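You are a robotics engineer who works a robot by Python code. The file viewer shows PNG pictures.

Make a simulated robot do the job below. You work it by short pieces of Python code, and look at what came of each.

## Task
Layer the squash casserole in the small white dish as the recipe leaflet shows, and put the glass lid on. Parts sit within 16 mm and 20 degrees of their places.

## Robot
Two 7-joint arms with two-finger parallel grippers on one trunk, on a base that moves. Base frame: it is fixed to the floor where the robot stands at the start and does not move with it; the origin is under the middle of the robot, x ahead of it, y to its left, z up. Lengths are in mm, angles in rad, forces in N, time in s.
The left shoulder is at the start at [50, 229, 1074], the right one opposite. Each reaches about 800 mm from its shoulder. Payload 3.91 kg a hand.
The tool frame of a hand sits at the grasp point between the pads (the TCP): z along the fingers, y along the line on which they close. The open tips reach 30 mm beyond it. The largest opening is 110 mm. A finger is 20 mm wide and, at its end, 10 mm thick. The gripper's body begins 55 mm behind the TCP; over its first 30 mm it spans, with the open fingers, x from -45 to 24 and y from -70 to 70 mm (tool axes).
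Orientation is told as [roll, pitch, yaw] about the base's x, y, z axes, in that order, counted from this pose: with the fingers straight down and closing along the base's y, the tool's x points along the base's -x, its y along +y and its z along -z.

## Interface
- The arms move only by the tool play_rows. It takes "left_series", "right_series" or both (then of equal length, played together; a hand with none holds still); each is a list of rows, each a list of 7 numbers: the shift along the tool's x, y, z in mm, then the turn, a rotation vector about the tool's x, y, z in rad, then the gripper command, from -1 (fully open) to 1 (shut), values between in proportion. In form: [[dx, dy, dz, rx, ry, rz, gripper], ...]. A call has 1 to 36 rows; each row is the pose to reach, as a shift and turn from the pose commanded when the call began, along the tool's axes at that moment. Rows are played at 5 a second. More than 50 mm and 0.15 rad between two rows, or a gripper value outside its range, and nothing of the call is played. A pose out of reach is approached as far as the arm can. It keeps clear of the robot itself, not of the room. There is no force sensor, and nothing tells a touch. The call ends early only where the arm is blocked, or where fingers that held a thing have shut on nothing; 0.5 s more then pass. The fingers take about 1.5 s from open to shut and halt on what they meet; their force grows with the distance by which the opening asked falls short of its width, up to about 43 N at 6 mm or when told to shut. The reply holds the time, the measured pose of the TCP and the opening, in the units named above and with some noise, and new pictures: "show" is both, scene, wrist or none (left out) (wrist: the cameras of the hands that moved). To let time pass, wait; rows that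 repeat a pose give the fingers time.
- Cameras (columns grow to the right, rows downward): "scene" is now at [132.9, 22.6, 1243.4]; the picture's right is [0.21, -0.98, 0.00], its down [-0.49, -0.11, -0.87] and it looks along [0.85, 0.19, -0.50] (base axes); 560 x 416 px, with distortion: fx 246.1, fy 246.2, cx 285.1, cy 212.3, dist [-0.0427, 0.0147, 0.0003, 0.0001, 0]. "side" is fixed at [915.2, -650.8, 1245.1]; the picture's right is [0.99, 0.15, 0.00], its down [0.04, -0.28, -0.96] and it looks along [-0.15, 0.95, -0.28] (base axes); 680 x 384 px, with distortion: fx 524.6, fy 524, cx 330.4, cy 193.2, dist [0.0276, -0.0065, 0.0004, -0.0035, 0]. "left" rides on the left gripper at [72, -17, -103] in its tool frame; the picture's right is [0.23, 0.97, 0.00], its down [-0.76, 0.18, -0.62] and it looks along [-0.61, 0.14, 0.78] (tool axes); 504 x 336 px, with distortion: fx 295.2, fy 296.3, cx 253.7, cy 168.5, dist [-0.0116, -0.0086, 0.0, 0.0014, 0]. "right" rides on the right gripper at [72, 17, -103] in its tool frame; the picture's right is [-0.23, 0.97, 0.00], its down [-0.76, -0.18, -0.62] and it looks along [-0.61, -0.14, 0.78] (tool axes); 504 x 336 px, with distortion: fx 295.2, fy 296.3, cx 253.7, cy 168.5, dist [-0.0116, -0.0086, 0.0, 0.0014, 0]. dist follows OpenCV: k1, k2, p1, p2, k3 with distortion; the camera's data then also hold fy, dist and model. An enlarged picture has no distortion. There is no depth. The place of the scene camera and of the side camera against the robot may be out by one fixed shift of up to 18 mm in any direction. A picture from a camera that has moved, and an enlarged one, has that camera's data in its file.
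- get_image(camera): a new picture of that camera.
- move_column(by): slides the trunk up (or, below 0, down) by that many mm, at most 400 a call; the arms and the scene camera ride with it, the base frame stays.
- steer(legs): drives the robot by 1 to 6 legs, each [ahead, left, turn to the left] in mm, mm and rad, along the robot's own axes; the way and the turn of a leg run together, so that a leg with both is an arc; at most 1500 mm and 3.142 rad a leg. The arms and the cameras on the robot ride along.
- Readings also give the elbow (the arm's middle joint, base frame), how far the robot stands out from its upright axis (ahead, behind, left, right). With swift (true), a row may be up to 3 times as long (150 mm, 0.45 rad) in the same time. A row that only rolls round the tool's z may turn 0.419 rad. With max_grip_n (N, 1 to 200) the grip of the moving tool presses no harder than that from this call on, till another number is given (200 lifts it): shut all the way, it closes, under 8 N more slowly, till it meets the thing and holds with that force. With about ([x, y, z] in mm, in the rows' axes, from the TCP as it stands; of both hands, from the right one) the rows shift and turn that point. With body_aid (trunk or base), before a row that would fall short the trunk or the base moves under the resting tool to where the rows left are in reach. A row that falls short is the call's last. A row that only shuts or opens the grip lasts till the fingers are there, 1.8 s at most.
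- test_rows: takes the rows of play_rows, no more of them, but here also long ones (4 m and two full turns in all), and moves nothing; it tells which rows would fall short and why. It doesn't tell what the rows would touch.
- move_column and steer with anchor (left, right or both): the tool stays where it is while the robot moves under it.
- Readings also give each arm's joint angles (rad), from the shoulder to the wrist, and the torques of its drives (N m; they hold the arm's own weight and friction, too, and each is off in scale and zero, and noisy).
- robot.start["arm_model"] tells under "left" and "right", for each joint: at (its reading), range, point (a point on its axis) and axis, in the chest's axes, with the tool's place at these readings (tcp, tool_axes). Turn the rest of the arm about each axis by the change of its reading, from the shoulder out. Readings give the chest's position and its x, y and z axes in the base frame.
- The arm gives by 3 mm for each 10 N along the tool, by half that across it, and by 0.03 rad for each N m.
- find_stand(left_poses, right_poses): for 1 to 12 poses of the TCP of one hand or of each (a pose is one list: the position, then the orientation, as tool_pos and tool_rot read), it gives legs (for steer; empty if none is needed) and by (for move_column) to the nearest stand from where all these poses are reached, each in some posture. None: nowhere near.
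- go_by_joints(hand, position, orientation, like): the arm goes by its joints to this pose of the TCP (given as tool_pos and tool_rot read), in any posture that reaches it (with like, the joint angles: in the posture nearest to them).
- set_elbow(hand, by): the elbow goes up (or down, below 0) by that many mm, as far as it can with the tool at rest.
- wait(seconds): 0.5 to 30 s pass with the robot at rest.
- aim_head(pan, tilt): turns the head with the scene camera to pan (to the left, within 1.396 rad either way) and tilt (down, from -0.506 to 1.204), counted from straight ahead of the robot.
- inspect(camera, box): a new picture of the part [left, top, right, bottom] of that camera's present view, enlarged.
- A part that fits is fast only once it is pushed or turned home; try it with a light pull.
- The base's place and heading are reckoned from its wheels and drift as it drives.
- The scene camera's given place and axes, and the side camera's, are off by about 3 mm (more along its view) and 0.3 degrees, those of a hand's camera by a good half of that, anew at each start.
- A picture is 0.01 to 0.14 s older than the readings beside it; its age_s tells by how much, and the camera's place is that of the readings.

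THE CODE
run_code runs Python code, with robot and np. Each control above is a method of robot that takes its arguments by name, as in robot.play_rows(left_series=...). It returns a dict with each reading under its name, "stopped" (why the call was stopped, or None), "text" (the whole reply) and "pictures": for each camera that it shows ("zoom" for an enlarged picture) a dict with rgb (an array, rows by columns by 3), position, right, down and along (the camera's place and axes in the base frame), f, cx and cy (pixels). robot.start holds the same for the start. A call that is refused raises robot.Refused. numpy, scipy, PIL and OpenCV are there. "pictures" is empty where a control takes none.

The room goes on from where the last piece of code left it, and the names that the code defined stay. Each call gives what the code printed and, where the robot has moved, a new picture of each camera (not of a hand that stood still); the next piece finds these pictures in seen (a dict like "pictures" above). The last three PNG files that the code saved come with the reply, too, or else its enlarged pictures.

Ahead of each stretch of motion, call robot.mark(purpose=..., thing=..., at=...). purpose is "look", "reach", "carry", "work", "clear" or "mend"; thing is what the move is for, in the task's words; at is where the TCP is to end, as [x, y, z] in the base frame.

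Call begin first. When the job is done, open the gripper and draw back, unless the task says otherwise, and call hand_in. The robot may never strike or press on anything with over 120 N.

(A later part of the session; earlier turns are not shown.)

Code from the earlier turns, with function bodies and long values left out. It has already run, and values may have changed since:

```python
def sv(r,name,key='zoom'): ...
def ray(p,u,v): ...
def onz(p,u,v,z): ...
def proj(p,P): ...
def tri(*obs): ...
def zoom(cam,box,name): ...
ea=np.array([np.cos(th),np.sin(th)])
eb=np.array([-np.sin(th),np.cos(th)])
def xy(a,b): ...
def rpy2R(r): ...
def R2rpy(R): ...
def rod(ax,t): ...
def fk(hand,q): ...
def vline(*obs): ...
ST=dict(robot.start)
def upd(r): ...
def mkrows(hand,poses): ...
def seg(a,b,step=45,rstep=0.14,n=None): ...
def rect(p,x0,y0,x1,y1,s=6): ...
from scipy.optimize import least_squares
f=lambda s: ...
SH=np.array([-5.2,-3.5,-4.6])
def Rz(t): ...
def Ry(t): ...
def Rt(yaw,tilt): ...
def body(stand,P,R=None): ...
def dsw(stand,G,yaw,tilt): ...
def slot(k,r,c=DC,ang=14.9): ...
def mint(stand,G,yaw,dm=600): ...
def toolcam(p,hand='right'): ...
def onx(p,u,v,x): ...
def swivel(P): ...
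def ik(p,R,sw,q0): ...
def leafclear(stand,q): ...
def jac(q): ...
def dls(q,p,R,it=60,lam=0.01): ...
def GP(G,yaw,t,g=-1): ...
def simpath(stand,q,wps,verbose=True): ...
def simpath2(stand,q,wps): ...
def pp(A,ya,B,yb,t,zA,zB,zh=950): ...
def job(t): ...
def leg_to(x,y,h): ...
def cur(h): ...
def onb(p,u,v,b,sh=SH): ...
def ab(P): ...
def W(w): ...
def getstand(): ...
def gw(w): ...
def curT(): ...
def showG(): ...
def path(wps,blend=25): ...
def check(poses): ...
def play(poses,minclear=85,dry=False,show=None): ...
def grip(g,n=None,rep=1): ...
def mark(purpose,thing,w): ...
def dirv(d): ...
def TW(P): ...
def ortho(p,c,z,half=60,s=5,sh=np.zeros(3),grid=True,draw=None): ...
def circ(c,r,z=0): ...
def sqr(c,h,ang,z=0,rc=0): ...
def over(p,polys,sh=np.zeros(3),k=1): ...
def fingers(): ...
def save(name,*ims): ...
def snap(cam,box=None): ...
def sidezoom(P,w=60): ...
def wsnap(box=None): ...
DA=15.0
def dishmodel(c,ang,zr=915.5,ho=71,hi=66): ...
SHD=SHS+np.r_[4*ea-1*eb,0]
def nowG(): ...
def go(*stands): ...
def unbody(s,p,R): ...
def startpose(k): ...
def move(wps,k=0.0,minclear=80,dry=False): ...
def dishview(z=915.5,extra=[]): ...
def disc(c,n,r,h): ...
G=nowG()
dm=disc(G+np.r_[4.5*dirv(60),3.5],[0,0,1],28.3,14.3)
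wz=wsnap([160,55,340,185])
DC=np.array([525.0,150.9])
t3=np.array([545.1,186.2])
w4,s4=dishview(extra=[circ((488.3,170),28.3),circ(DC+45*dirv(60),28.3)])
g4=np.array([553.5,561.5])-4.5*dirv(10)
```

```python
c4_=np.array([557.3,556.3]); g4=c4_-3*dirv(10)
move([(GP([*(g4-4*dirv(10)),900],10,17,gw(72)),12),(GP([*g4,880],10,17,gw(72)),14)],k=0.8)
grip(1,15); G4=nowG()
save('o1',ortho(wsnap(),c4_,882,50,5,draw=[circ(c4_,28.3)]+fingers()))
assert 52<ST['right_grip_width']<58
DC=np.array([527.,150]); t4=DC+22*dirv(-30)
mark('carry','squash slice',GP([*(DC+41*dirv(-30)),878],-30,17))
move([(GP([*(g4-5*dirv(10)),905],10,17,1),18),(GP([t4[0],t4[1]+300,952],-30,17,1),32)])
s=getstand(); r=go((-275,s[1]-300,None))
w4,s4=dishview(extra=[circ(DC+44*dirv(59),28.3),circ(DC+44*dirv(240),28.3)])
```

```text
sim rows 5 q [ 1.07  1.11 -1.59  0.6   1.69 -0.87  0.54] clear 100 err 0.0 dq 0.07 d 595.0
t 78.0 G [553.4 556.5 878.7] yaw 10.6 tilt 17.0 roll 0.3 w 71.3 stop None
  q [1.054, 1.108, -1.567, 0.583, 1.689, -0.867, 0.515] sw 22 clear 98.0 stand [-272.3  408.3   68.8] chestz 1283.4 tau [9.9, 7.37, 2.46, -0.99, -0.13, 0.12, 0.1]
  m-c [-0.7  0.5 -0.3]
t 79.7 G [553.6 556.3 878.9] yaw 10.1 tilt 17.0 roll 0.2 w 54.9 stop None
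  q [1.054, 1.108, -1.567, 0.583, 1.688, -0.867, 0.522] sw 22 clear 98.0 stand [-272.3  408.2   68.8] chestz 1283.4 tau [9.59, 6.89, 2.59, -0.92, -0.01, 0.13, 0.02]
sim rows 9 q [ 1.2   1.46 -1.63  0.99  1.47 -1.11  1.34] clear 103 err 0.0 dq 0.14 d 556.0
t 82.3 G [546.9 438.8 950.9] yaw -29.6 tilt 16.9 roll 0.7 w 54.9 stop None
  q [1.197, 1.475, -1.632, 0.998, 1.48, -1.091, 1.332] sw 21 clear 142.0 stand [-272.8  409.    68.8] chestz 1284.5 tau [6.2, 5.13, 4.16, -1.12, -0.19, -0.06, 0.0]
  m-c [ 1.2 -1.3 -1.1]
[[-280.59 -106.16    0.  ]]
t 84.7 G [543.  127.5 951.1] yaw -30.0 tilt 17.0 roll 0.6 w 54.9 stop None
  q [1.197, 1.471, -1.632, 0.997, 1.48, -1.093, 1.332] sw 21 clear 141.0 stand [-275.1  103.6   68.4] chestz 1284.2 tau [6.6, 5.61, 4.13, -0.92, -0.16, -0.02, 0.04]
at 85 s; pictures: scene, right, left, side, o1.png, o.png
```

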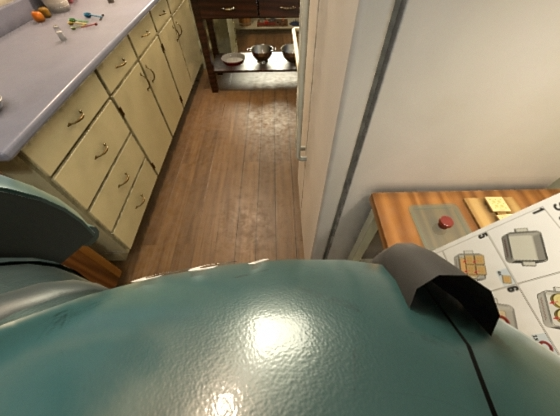

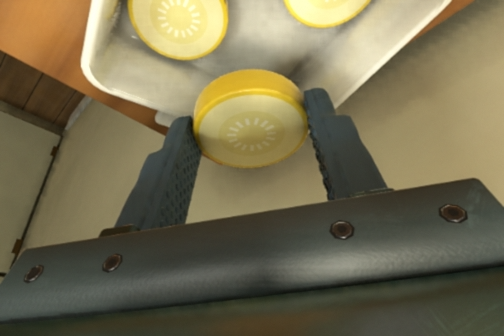

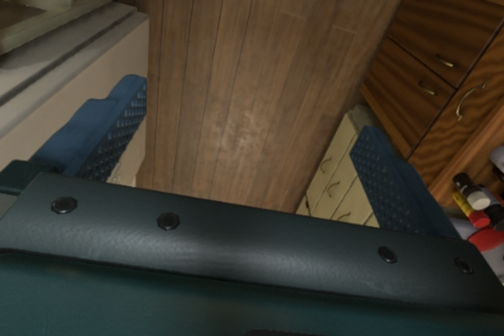

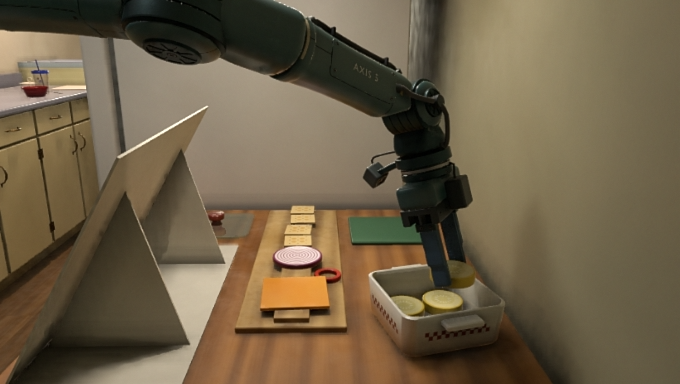

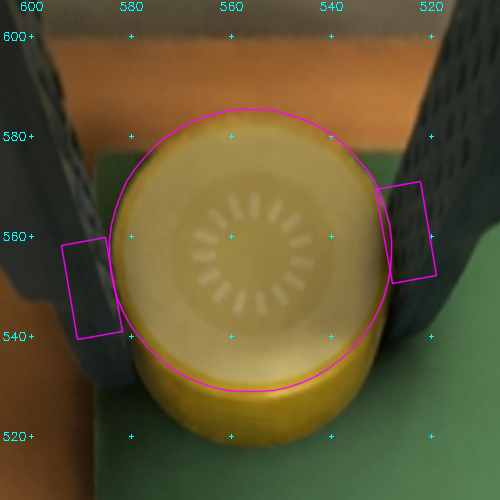

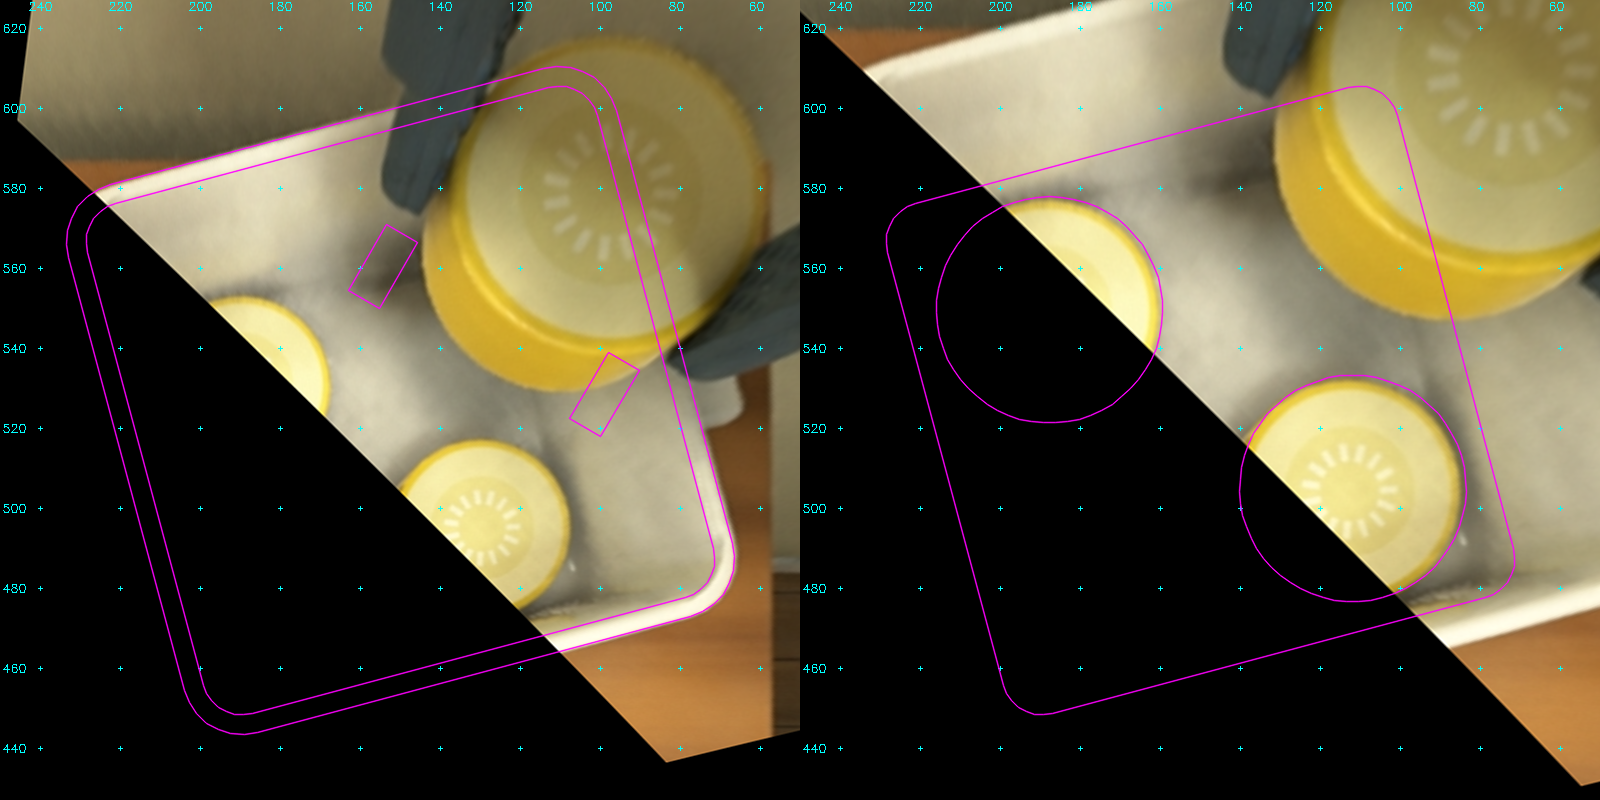

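```python
t4=DC+40.5*dirv(-30); print(t4,dsw(getstand(),[*t4,878],-30,17))
move([(GP([*(t4-10*dirv(-30)),930],-30,17,1),16),(GP([*(t4-1*dirv(-30)),896],-30,17,1),16)],k=0.6)
w4,s4=dishview(extra=[circ((504.3,113),28.1),circ((549.5,188.3),28.1)]+fingers())
```

```text
[562.07402885 129.75      ] 594.2355269399953
sim rows 6 q [ 1.06  1.28 -1.66  0.68  1.65 -0.97  1.19] clear 117 err 0.0 dq 0.07 d 588.0
t 86.4 G [559.3 130.1 897.2] yaw -29.5 tilt 16.8 roll 0.5 w 54.9 stop None
  q [1.049, 1.297, -1.637, 0.709, 1.635, -0.963, 1.196] sw 29 clear 117.0 stand [-275.2  103.5   68.4] chestz 1284.2 tau [7.5, 7.36, 2.75, -2.1, -0.13, 0.02, 0.02]
  m-c [-2.2 -1.   0.7]
at 86 s; pictures: scene, right, side, o.png
```

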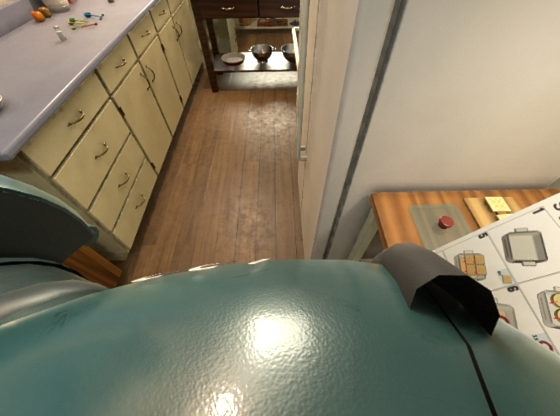

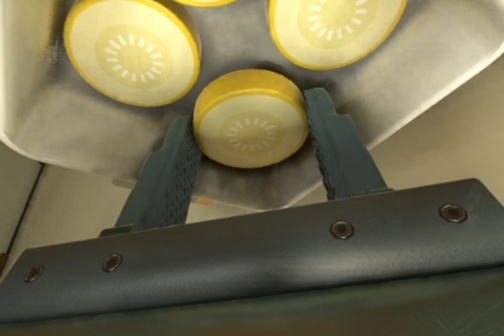

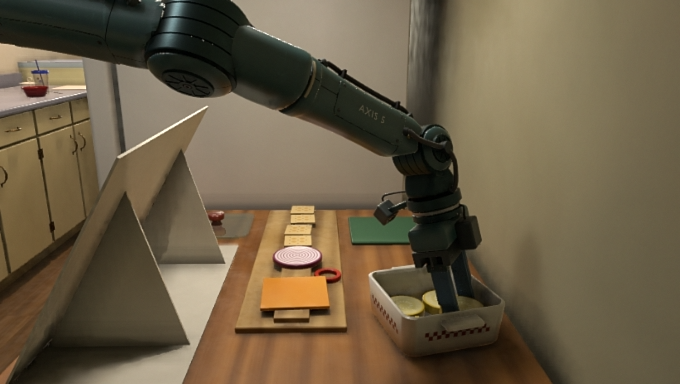

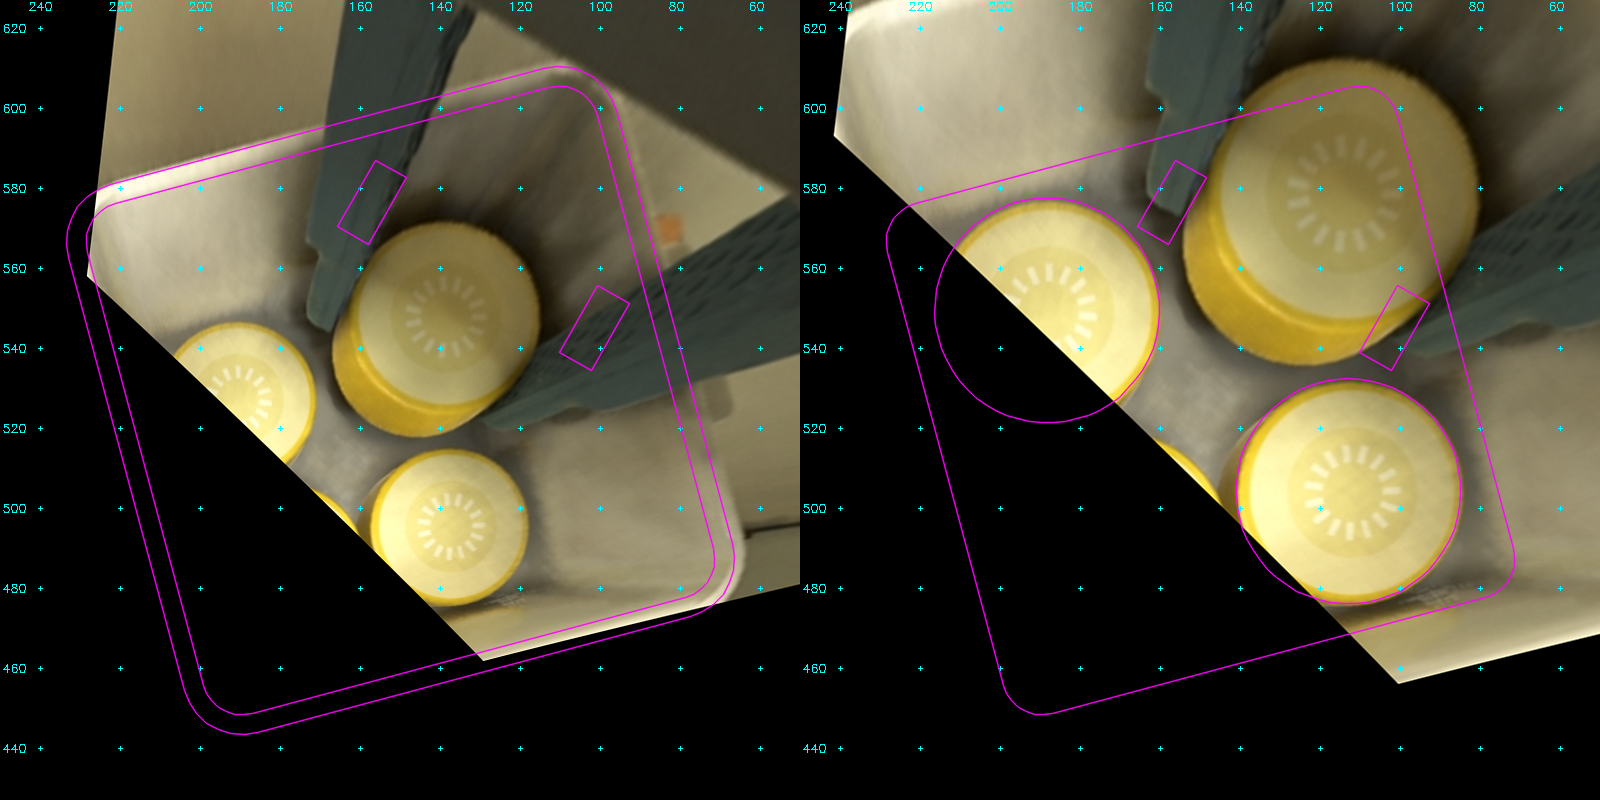

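```python
t4=np.array([560.9,129.2])
move([(GP([*t4,878.6],-30,17,1),10)],k=1)
mark('clear','squash slice',GP([*(t4-40*dirv(-30)),958],-20,14))
grip(gw(60))
move([(GP([*(t4-2*dirv(-30)),892],-30,17,gw(60)),12),(GP([*(t4-15*dirv(-30)),925],-30,17,gw(60)),22),(GP([*(t4-45*dirv(-30)),962],-20,13,gw(62)),25)],k=0.7)
w4,s4=dishview(extra=[circ(DC+42.4*dirv(60+90*k),28.1) for k in range(4)])
```

```text
sim rows 4 q [ 1.    1.23 -1.64  0.61  1.68 -0.94  1.16] clear 108 err 0.0 dq 0.04 d 594.0
t 87.5 G [561.8 129.1 877.6] yaw -29.5 tilt 16.8 roll 0.4 w 54.9 stop None
  q [0.99, 1.234, -1.623, 0.607, 1.689, -0.93, 1.147] sw 31 clear 105.0 stand [-275.2  103.5   68.4] chestz 1284.2 tau [7.81, 8.52, 2.31, -1.69, -0.17, 0.05, 0.09]
  m-c [-1.4 -1.3 -0.2]
t 88.1 G [561.7 131.5 877.7] yaw -29.5 tilt 16.8 roll 0.5 w 59.5 stop None
  q [0.99, 1.234, -1.623, 0.609, 1.689, -0.93, 1.147] sw 31 clear 105.0 stand [-275.2  103.6   68.4] chestz 1284.2 tau [7.23, 9.13, 1.86, -1.64, -0.2, -0.17, 0.06]
sim rows 7 q [ 1.21  1.5  -1.59  1.09  1.51 -1.13  1.19] clear 108 err 0.0 dq 0.1 d 543.0
t 90.5 G [524.1 152.8 962. ] yaw -19.6 tilt 13.1 roll 0.4 w 60.1 stop None
  q [1.171, 1.504, -1.546, 1.086, 1.506, -1.126, 1.178] sw 18 clear 145.0 stand [-275.1  103.6   68.4] chestz 1284.2 tau [5.82, 5.51, 4.45, -0.78, -0.14, -0.01, 0.1]
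  m-c [ 0.9  1.7 -0.1]
at 91 s; pictures: scene, right, side, o.png
```

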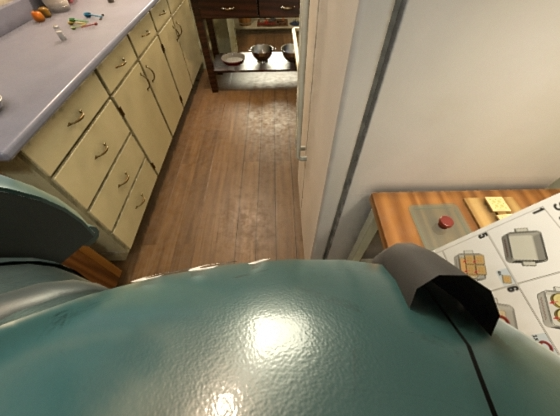

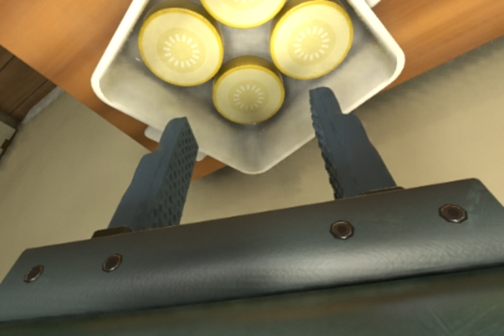

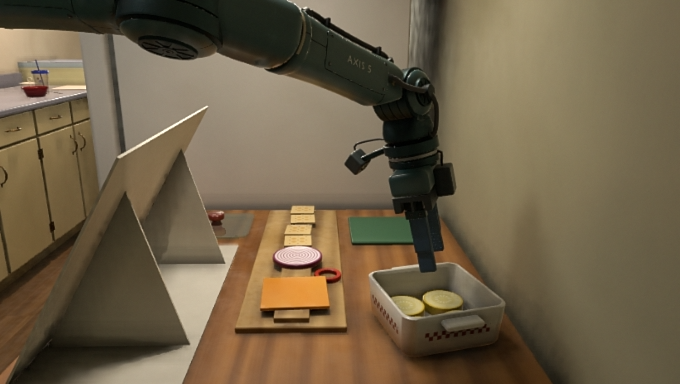

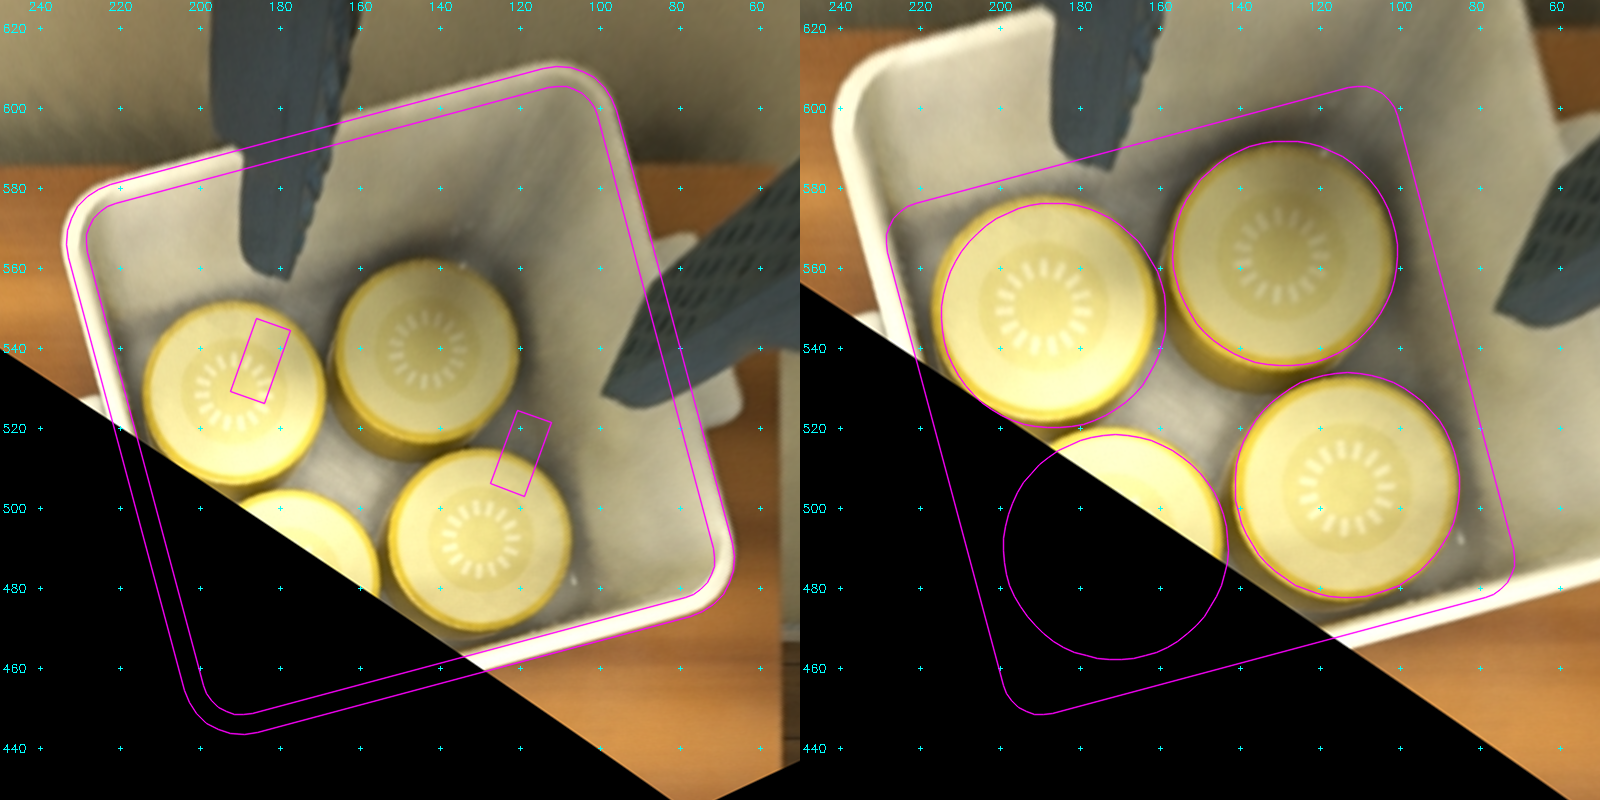

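```python
DC=np.array([527.,150.3])
IT=dict(on=(333,333),ch=(333,207),ring=(385,279),c1=(328,412),c2=(327,469),c3=(332,535),c4=(329,596))
def uv(u,v): return DC+u*dirv(DA)+v*dirv(DA+90)
def job2():
    w=pp(IT['on'],90,DC,70,0,887,888)+pp(IT['ch'],92,DC,105,0,884,893)
    w+=pp(IT['c1'],90,uv(-27,-27),105,0,885,899)+pp(IT['c2'],90,uv(-27,27),105,0,885,899)+pp(IT['c4'],90,uv(27,-27),15,10,886,900)+pp(IT['c3'],90,uv(27,27),15,6,886,905)+pp(IT['ring'],10,DC,10,0,878,906)
    return w
s0=getstand()
for db in (0,40,70,90,110):
    s=(s0[0],s0[1]+db,s0[2]); st=curT(); st=(st[0]+[0,db,0],st[1],0)
    o=simpath2(s,np.array(ST['right_joint angles']),[st]+job2())
    print(db,'err',round(max(x[1] for x in o),1),'dq',round(max(x[2] for x in o),2),[(int(x[0]),round(float(x[3][0]),1),round(float(x[3][1]),1),round(float(x[3][3]),2)) for x in o[1::3]])
```

```text
0 err 113.6 dq 0.27 [(116, 1.1, 1.2, 1.38), (101, 1.0, 1.2, 0.43), (134, 1.1, 1.6, 1.65), (105, 1.0, 1.2, 0.46), (102, 1.2, 1.0, 1.11), (129, 1.1, 1.4, 0.78), (88, 1.2, 0.7, 0.8), (126, 1.1, 1.4, 0.84), (47, 1.3, 0.4, 0.25), (117, 1.0, 1.3, 0.58), (46, 1.3, 0.4, 0.13), (85, 1.1, 1.0, 0.03), (49, 1.1, 0.7, 0.03), (85, 1.1, 1.0, 0.03)]
40 err 4.4 dq 0.25 [(124, 1.1, 1.3, 1.49), (110, 1.0, 1.3, 0.52), (133, 1.1, 1.6, 1.71), (114, 1.0, 1.3, 0.54), (112, 1.2, 1.1, 1.27), (135, 1.1, 1.5, 0.8), (101, 1.2, 0.9, 1.03), (134, 1.1, 1.4, 0.9), (48, 1.2, 0.4, 0.22), (124, 1.0, 1.4, 0.62), (88, 1.3, 0.7, 0.74), (119, 1.1, 1.3, 0.58), (135, 1.2, 1.4, 1.36), (124, 1.1, 1.3, 0.6)]
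70 err 0.1 dq 0.24 [(132, 1.1, 1.4, 1.56), (115, 0.9, 1.3, 0.54), (132, 1.1, 1.7, 1.73), (118, 1.0, 1.4, 0.56), (119, 1.2, 1.2, 1.37), (139, 1.1, 1.5, 0.8), (109, 1.2, 1.0, 1.17), (139, 1.1, 1.5, 0.92), (76, 1.3, 0.6, 0.62), (127, 1.1, 1.4, 0.62), (102, 1.3, 0.8, 0.93), (125, 1.1, 1.3, 0.62), (140, 1.3, 1.5, 1.41), (129, 1.1, 1.4, 0.62)]
90 err 0.1 dq 0.25 [(135, 1.1, 1.5, 1.6), (117, 0.9, 1.4, 0.54), (131, 1.1, 1.8, 1.75), (121, 1.0, 1.4, 0.57), (123, 1.2, 1.2, 1.43), (141, 1.1, 1.5, 0.79), (115, 1.3, 1.1, 1.25), (142, 1.2, 1.5, 0.93), (90, 1.3, 0.7, 0.78), (129, 1.1, 1.4, 0.61), (110, 1.3, 0.9, 1.04), (128, 1.1, 1.4, 0.64), (144, 1.3, 1.5, 1.44), (131, 1.2, 1.4, 0.62)]
110 err 0.1 dq 0.25 [(135, 1.1, 1.5, 1.63), (119, 0.9, 1.4, 0.53), (129, 1.1, 1.8, 1.76), (123, 1.0, 1.4, 0.56), (128, 1.2, 1.3, 1.48), (142, 1.2, 1.6, 0.78), (120, 1.3, 1.1, 1.32), (144, 1.2, 1.6, 0.93), (100, 1.3, 0.8, 0.91), (130, 1.1, 1.4, 0.58), (117, 1.3, 1.0, 1.13), (131, 1.2, 1.4, 0.64), (147, 1.3, 1.6, 1.47), (133, 1.2, 1.4, 0.61)]
at 91 s; pictures: none, as the robot has not moved
```

```python
mark('reach','onion slice',GP([*IT['on'],887],90,0))
s=getstand(); r=go((-275.5,s[1]+100,None))
move([(GP([420,300,950],45,4,gw(85)),35),(GP([*IT['on'],918],90,0,gw(102)),35)])
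s3=sidezoom([331,341,895],50)
save('o',ortho(wsnap(),IT['on'],887.5,75,4,draw=[circ(IT['on'],42)]+fingers()),over(s3,fingers()+[circ(IT['on'],42,887.5),circ(IT['on'],42,879.5)],SH+np.r_[3*ea+2*eb,0]))
```

```text
[[92.86 37.12  0.  ]]
t 92.0 G [523.4 248.1 963. ] yaw -19.8 tilt 13.1 roll 0.6 w 60.1 stop None
  q [1.169, 1.506, -1.548, 1.087, 1.51, -1.121, 1.175] sw 18 clear 144.0 stand [-276.5  203.6   68.3] chestz 1283.2 tau [6.06, 5.6, 4.58, -0.54, -0.19, -0.14, 0.07]
sim rows 16 q [ 1.12  1.53 -1.59  1.66  1.5  -1.1  -0.23] clear 143 err 0.0 dq 0.11 d 441.0
t 96.2 G [333.9 331.1 919.4] yaw 90.3 tilt 0.4 roll -0.2 w 100.8 stop None
  q [1.038, 1.539, -1.51, 1.667, 1.501, -1.098, -0.241] sw 19 clear 142.0 stand [-276.5  203.1   68.3] chestz 1283.2 tau [6.58, 6.27, 5.25, 0.96, 0.13, -0.15, 0.02]
  m-c [ 0.8 -1.5  1.4]
at 96 s; pictures: scene, right, left, side, o.png
```

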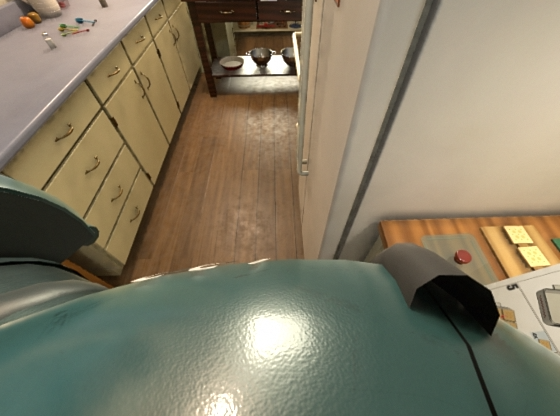

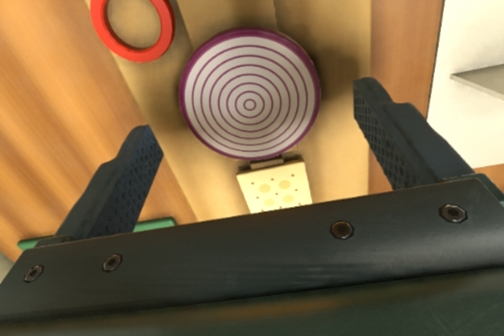

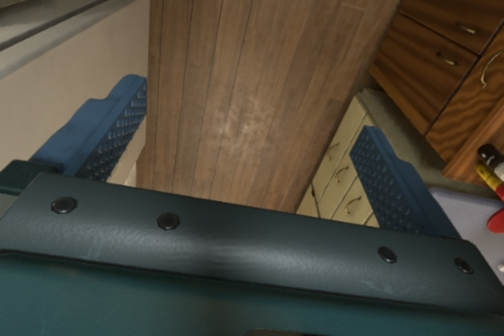

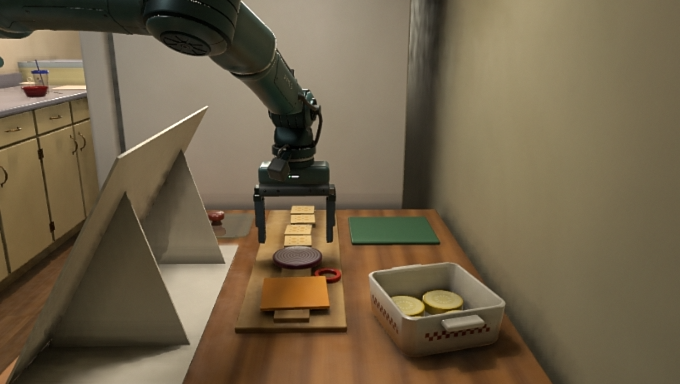

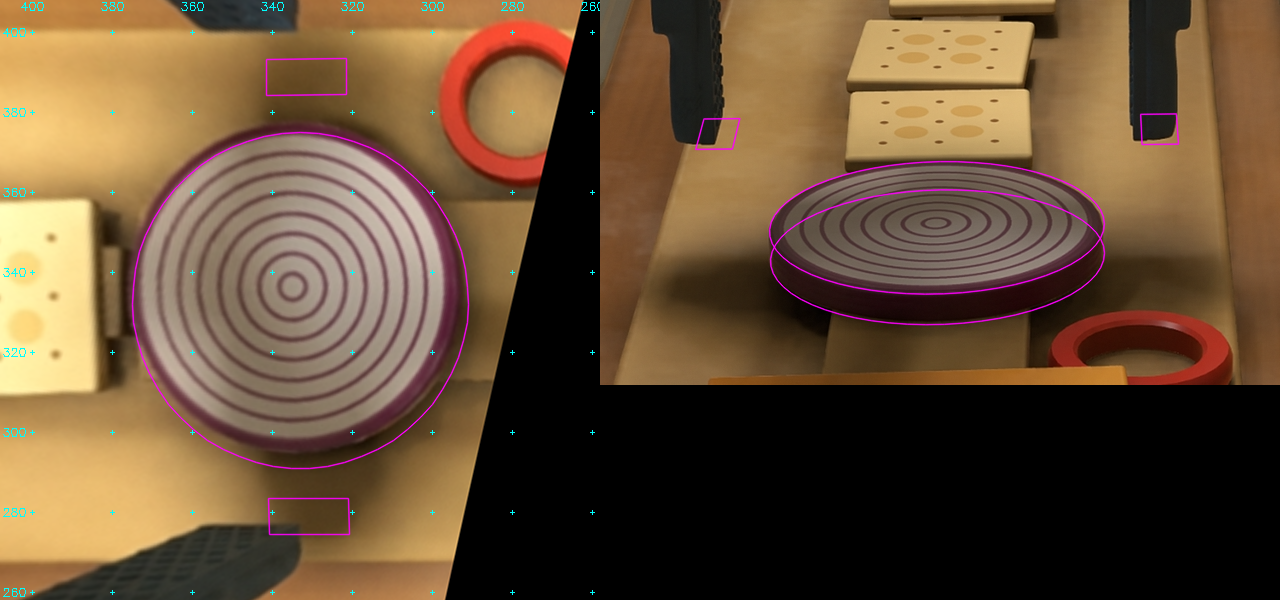

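```python
def tipcal(sz,obs,sh0):
    """obs: [((x,sidesign,dy),u,v)] finger tip corners"""
    p,R,g=curT(); w=ST['right_grip_width']/2+1
    P=TW([p+R@np.array([x,s*(w+dy),30]) for (x,s,dy),u,v in obs]); U=np.array([(u,v) for _,u,v in obs],float)
    r=least_squares(lambda s:np.r_[(proj(sz,P-s)-U).ravel(),0.2*(s-sh0)*[1,1,4]],sh0); return r.x
def shifted(p,sh): q=dict(p); q['position']=p['position']+sh; return q
def triT(*obs): X,e=tri(*obs); return np.r_[ab(X),X[2]],e
w6=wsnap()
SH1=tipcal(s3,[((10,1,0),115,144),((10,-1,0),534,140)],SH+np.r_[3*ea+2*eb,0]); print(SH1-SH)
print('onion top',triT((shifted(s3,SH1),336,222.5),(w6,250,104)))
print('cracker centre',triT((shifted(s3,SH1),340,122),(w6,275.5,195.5)))
wz=wsnap([200,70,330,215]); save('o',wz['rgb'])
```

```text
[ 5.56637503  2.92815328 -1.09920238]
onion top (array([335.9, 335.6, 885.9]), [0.3, 0.3])
cracker centre (array([334.1, 417. , 881.2]), [1.1, 1.1])
at 96 s; pictures: o.png
```

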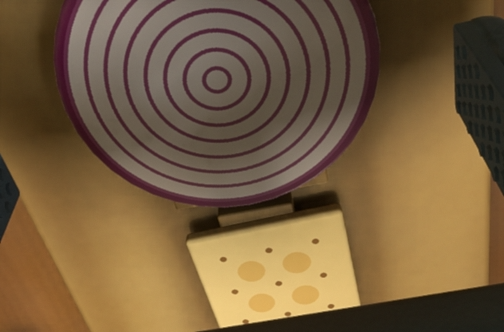

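```python
on=np.array([336.,335.5])
move([(GP([*on,885.3],90,0,gw(102)),13)],k=1)
s3=sidezoom([331,341,885],45)
save('o',ortho(wsnap(),on,886,60,4,draw=[circ(on,42)]+fingers()),over(s3,[],SH1))
```

```text
sim rows 5 q [ 1.    1.47 -1.54  1.59  1.5  -1.03 -0.24] clear 135 err 0.0 dq 0.02 d 456.0
t 97.7 G [335.6 334.5 884.9] yaw 90.4 tilt 0.4 roll -0.2 w 100.8 stop None
  q [0.984, 1.475, -1.538, 1.59, 1.494, -1.016, -0.248] sw 22 clear 133.0 stand [-276.5  203.1   68.3] chestz 1283.2 tau [6.11, 6.11, 4.82, 0.47, 0.14, -0.06, -0.02]
  m-c [ 0.4 -2.6  1. ]
at 98 s; pictures: scene, right, side, o.png
```

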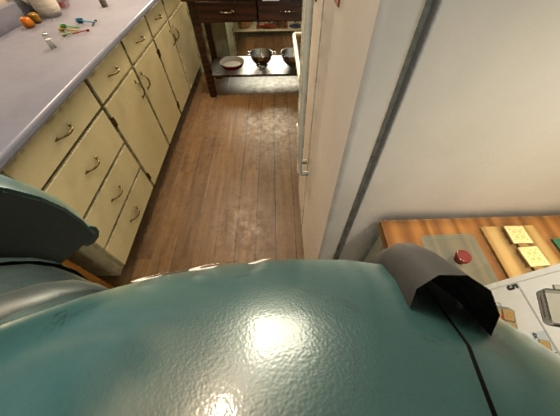

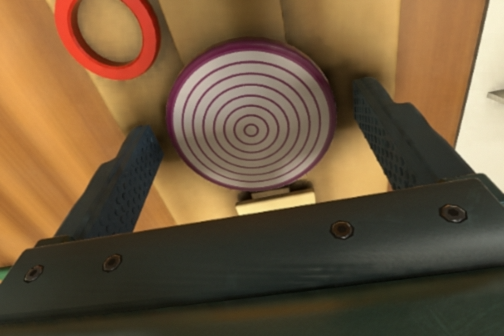

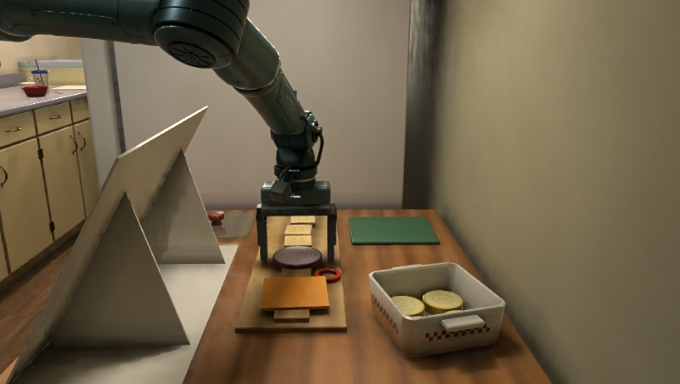

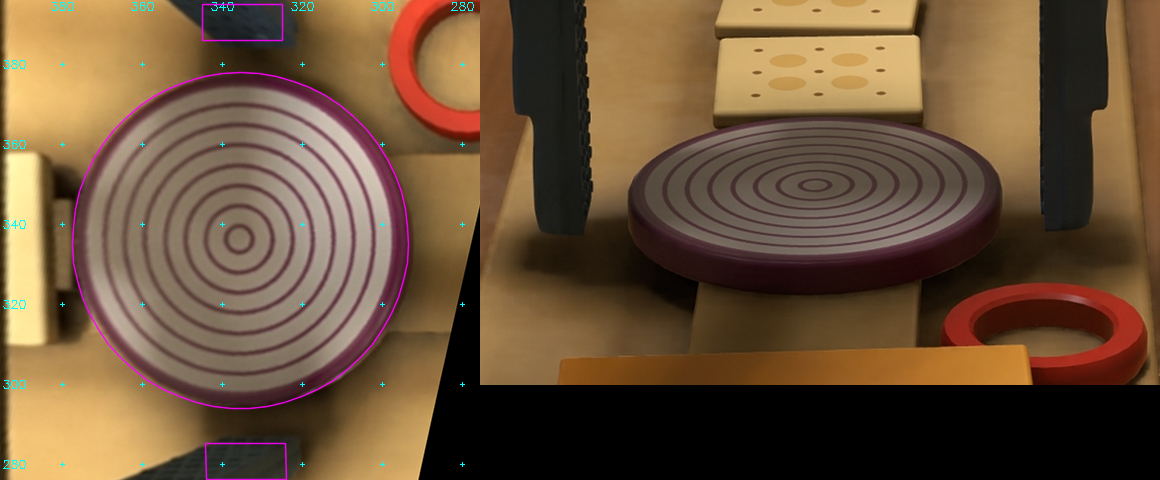

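```python
grip(1,10); Gon=nowG()
assert 78<ST['right_grip_width']<87
DC=np.array([529.,152])
mark('carry','onion slice',GP([*DC,887],75,0))
move([(GP([*on,915],90,0,1),18),(GP([on[0]+35,on[1]-35,945],88,0,1),30),(GP([*DC,940],75,0,1),36)])
w4,s4=dishview(extra=[circ(DC+42.4*dirv(60+90*k),28.1) for k in range(4)])
```

```text
t 99.2 G [335.6 334.4 884.7] yaw 90.4 tilt 0.4 roll -0.2 w 83.0 stop None
  q [0.984, 1.473, -1.538, 1.59, 1.494, -1.016, -0.25] sw 21 clear 133.0 stand [-276.5  203.1   68.3] chestz 1283.2 tau [6.5, 6.39, 4.85, 0.57, 0.1, -0.16, 0.03]
sim rows 12 q [ 1.    1.49 -1.57  0.68  2.01 -1.19 -1.01] clear 135 err 0.0 dq 0.19 d 589.0
t 102.0 G [528.8 152.7 942.5] yaw 75.7 tilt 0.8 roll -0.2 w 83.0 stop None
  q [0.932, 1.497, -1.492, 0.691, 2.004, -1.182, -1.023] sw 30 clear 138.0 stand [-276.4  203.1   68.3] chestz 1283.2 tau [4.44, 10.31, 2.71, -1.67, -0.01, -0.05, 0.09]
  m-c [-0.4  0.4  2.5]
at 102 s; pictures: scene, right, side, o.png
```

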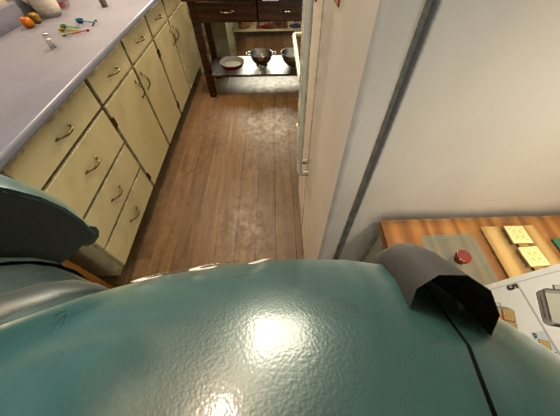

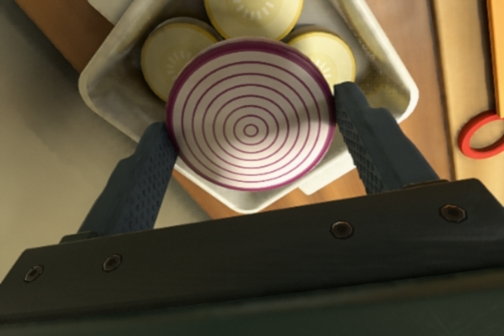

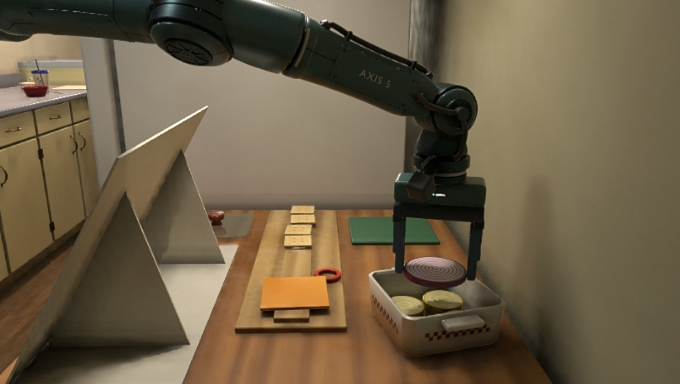

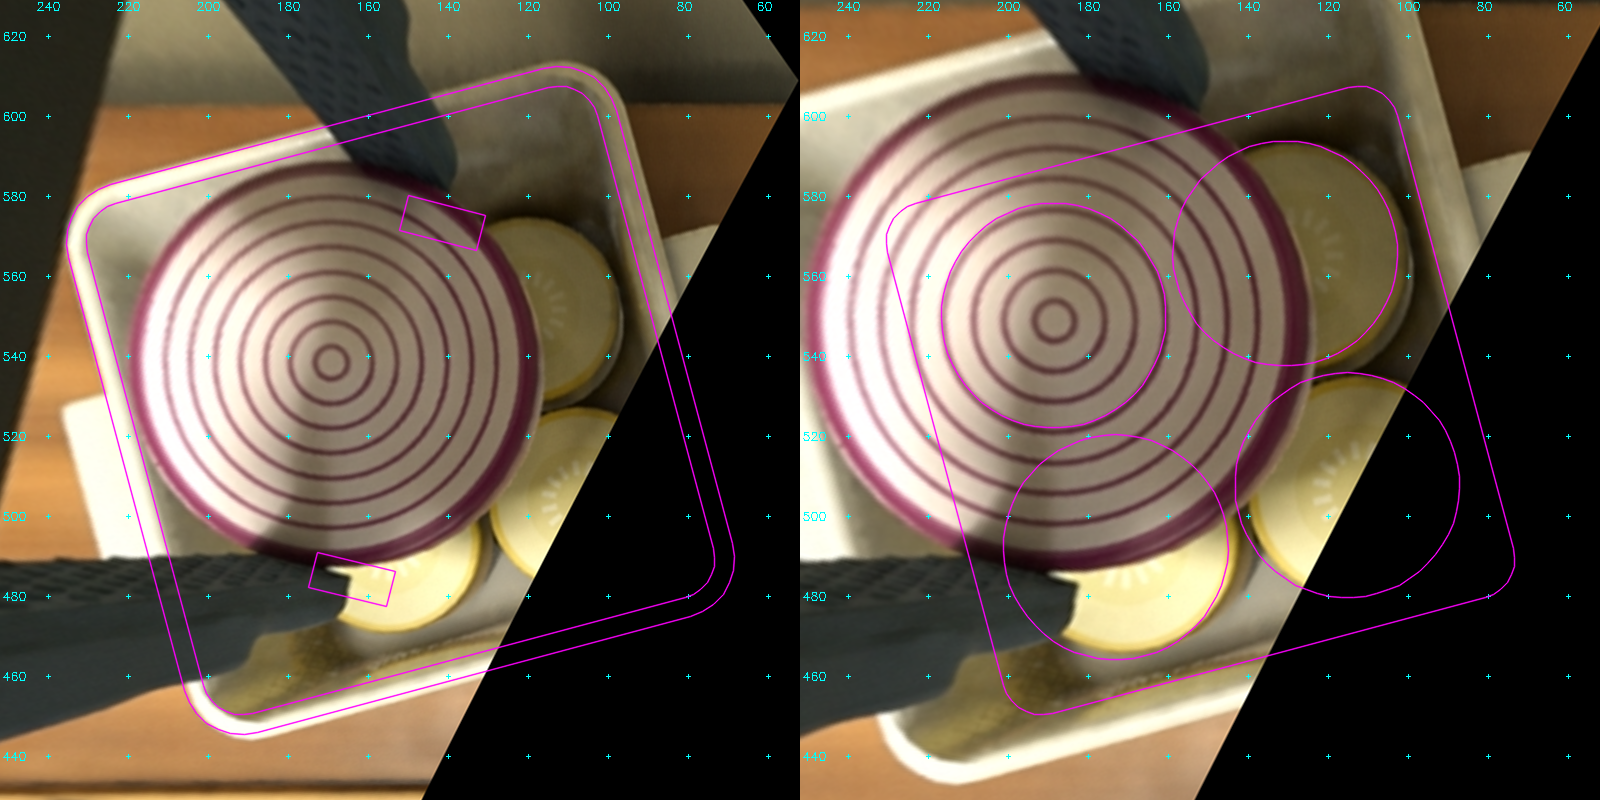

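```python
DC=np.array([528.6,149.8]); t5=DC-1.2*dirv(75); print(dsw(getstand(),[*t5,888],75,0.4))
move([(GP([*t5,900],75,0,1),16),(GP([*t5,888.3],75,0,1),8)],k=1)
s4=sidezoom([522,158,900],70); wq=wsnap()
mark('clear','onion slice',GP([*t5,940],75,0))
grip(gw(91))
mark('reach','cheese slice',GP([336,209,883],92,0))
ch=np.array([336.,209.])
move([(GP([*(t5+[-1,0]),935],75,0,gw(91)),20),(GP([490,160,950],78,0,gw(95)),30),(GP([400,190,945],86,0,-1),36),(GP([*ch,915],92,0,-1),30)],k=0.5)
s3=sidezoom([331,213,895],55)
save('o1',wq['rgb'],s4['rgb'],sidezoom([522,158,900],70)['rgb'])
save('o',ortho(wsnap(),ch,883,75,4,draw=[sqr(ch,47.5,2)]+fingers()),over(s3,fingers()+[sqr(ch,47.5,2,883),sqr(ch,47.5,2,878)],SH1))
```

```text
600.9276595252823
sim rows 6 q [ 0.8   1.35 -1.52  0.49  2.15 -1.12 -1.12] clear 111 err 0.0 dq 0.05 d 601.0
t 103.5 G [530.4 147.2 887.9] yaw 75.6 tilt 0.7 roll -0.2 w 83.0 stop None
  q [0.782, 1.344, -1.501, 0.469, 2.168, -1.115, -1.15] sw 38 clear 108.0 stand [-276.4  203.1   68.3] chestz 1283.2 tau [5.1, 12.04, 1.68, -2.22, 0.02, -0.05, 0.1]
  m-c [ 1.5 -1.3  2.1]
t 104.1 G [530.4 147.2 887.9] yaw 75.1 tilt 0.6 roll -0.2 w 91.1 stop None
  q [0.782, 1.344, -1.501, 0.471, 2.168, -1.115, -1.141] sw 38 clear 108.0 stand [-276.5  203.1   68.3] chestz 1283.2 tau [4.86, 11.07, 1.64, -2.44, 0.06, -0.14, 0.05]
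sim rows 11 q [ 0.83  1.83 -1.54  1.79  1.61 -0.86 -0.47] clear 113 err 0.0 dq 0.22 d 414.0
t 106.7 G [335.4 206.7 912.5] yaw 92.3 tilt 0.4 roll -0.1 w 109.5 stop None
  q [0.817, 1.829, -1.548, 1.782, 1.62, -0.834, -0.482] sw 36 clear 141.0 stand [-277.3  202.4   68.3] chestz 1284.6 tau [1.94, 8.42, 3.83, -0.01, 0.16, -0.06, -0.01]
  m-c [ 1.  -2.4 -1.4]
at 107 s; pictures: scene, right, side, o1.png, o.png
```

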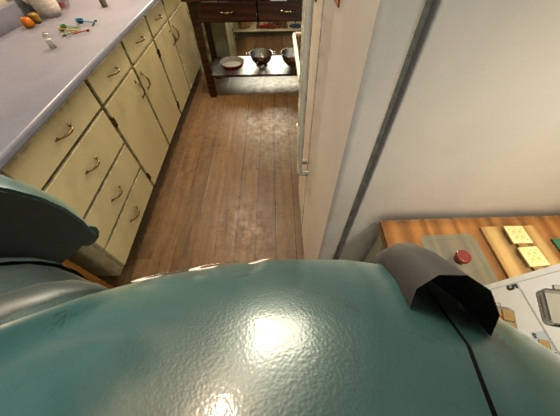

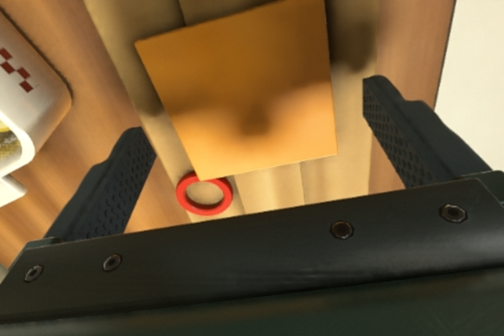

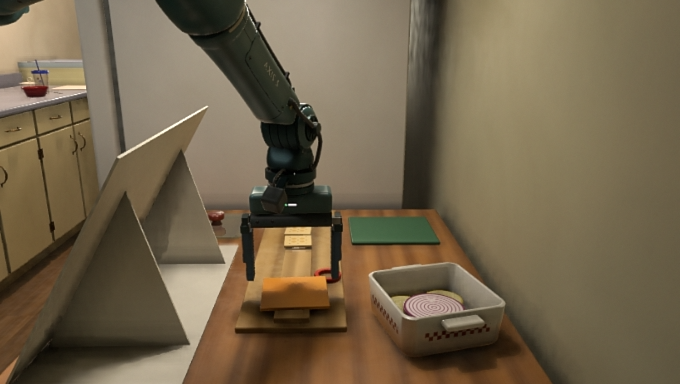

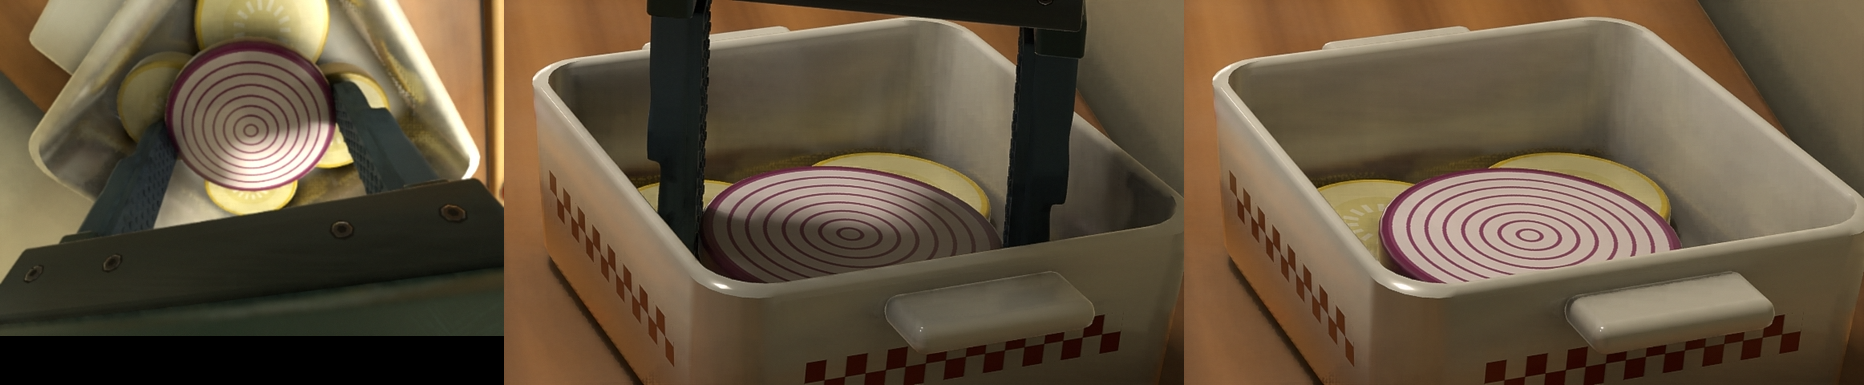

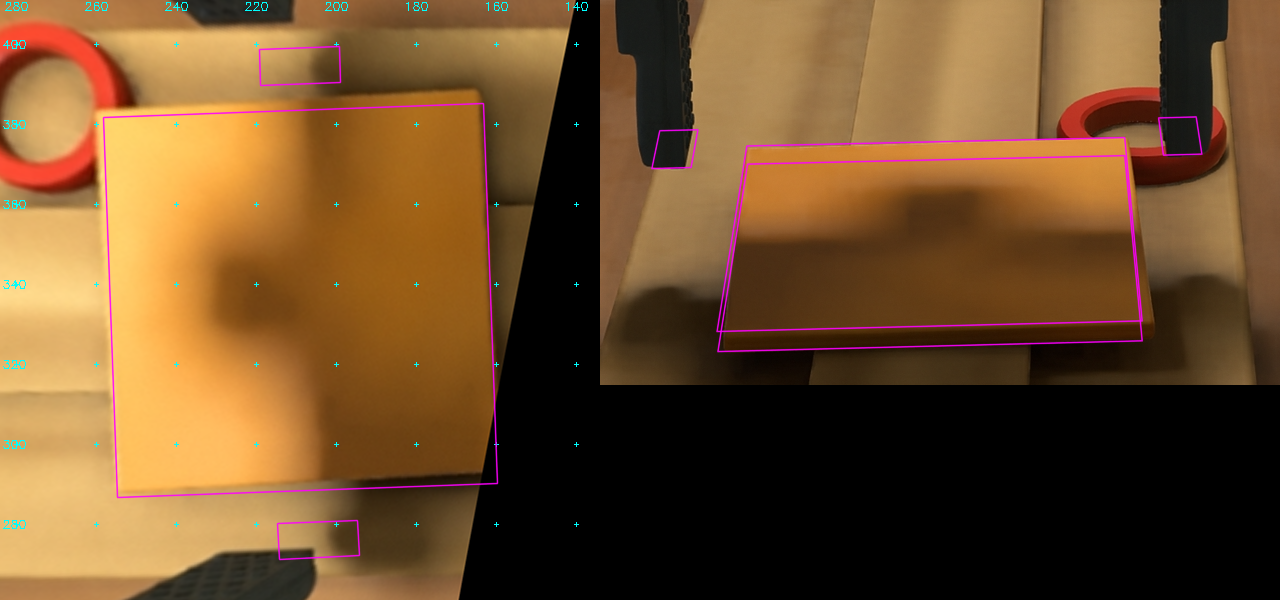

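```python
ch=np.array([338.3,210.2])
move([(GP([*ch,902],92.7,0,-1),10),(GP([*ch,882.5],92.7,0,-1),12)],k=1)
s3=sidezoom([331,213,882],55); w6=wsnap()
save('o',ortho(w6,ch,882.5,70,4,draw=[sqr(ch,48,3)]+fingers()),over(s3,[],SH1))
```

```text
sim rows 5 q [ 0.8   1.75 -1.59  1.71  1.61 -0.78 -0.48] clear 138 err 0.0 dq 0.02 d 430.0
t 108.0 G [339.6 211.  885.4] yaw 93.1 tilt 0.7 roll -0.2 w 109.5 stop None
  q [0.792, 1.761, -1.581, 1.721, 1.607, -0.771, -0.487] sw 39 clear 135.0 stand [-277.1  202.6   68.3] chestz 1284.6 tau [2.41, 8.89, 3.81, 0.05, 0.01, -0.1, 0.08]
  m-c [ 2.1 -2.   1.5]
at 108 s; pictures: scene, right, side, o.png
```

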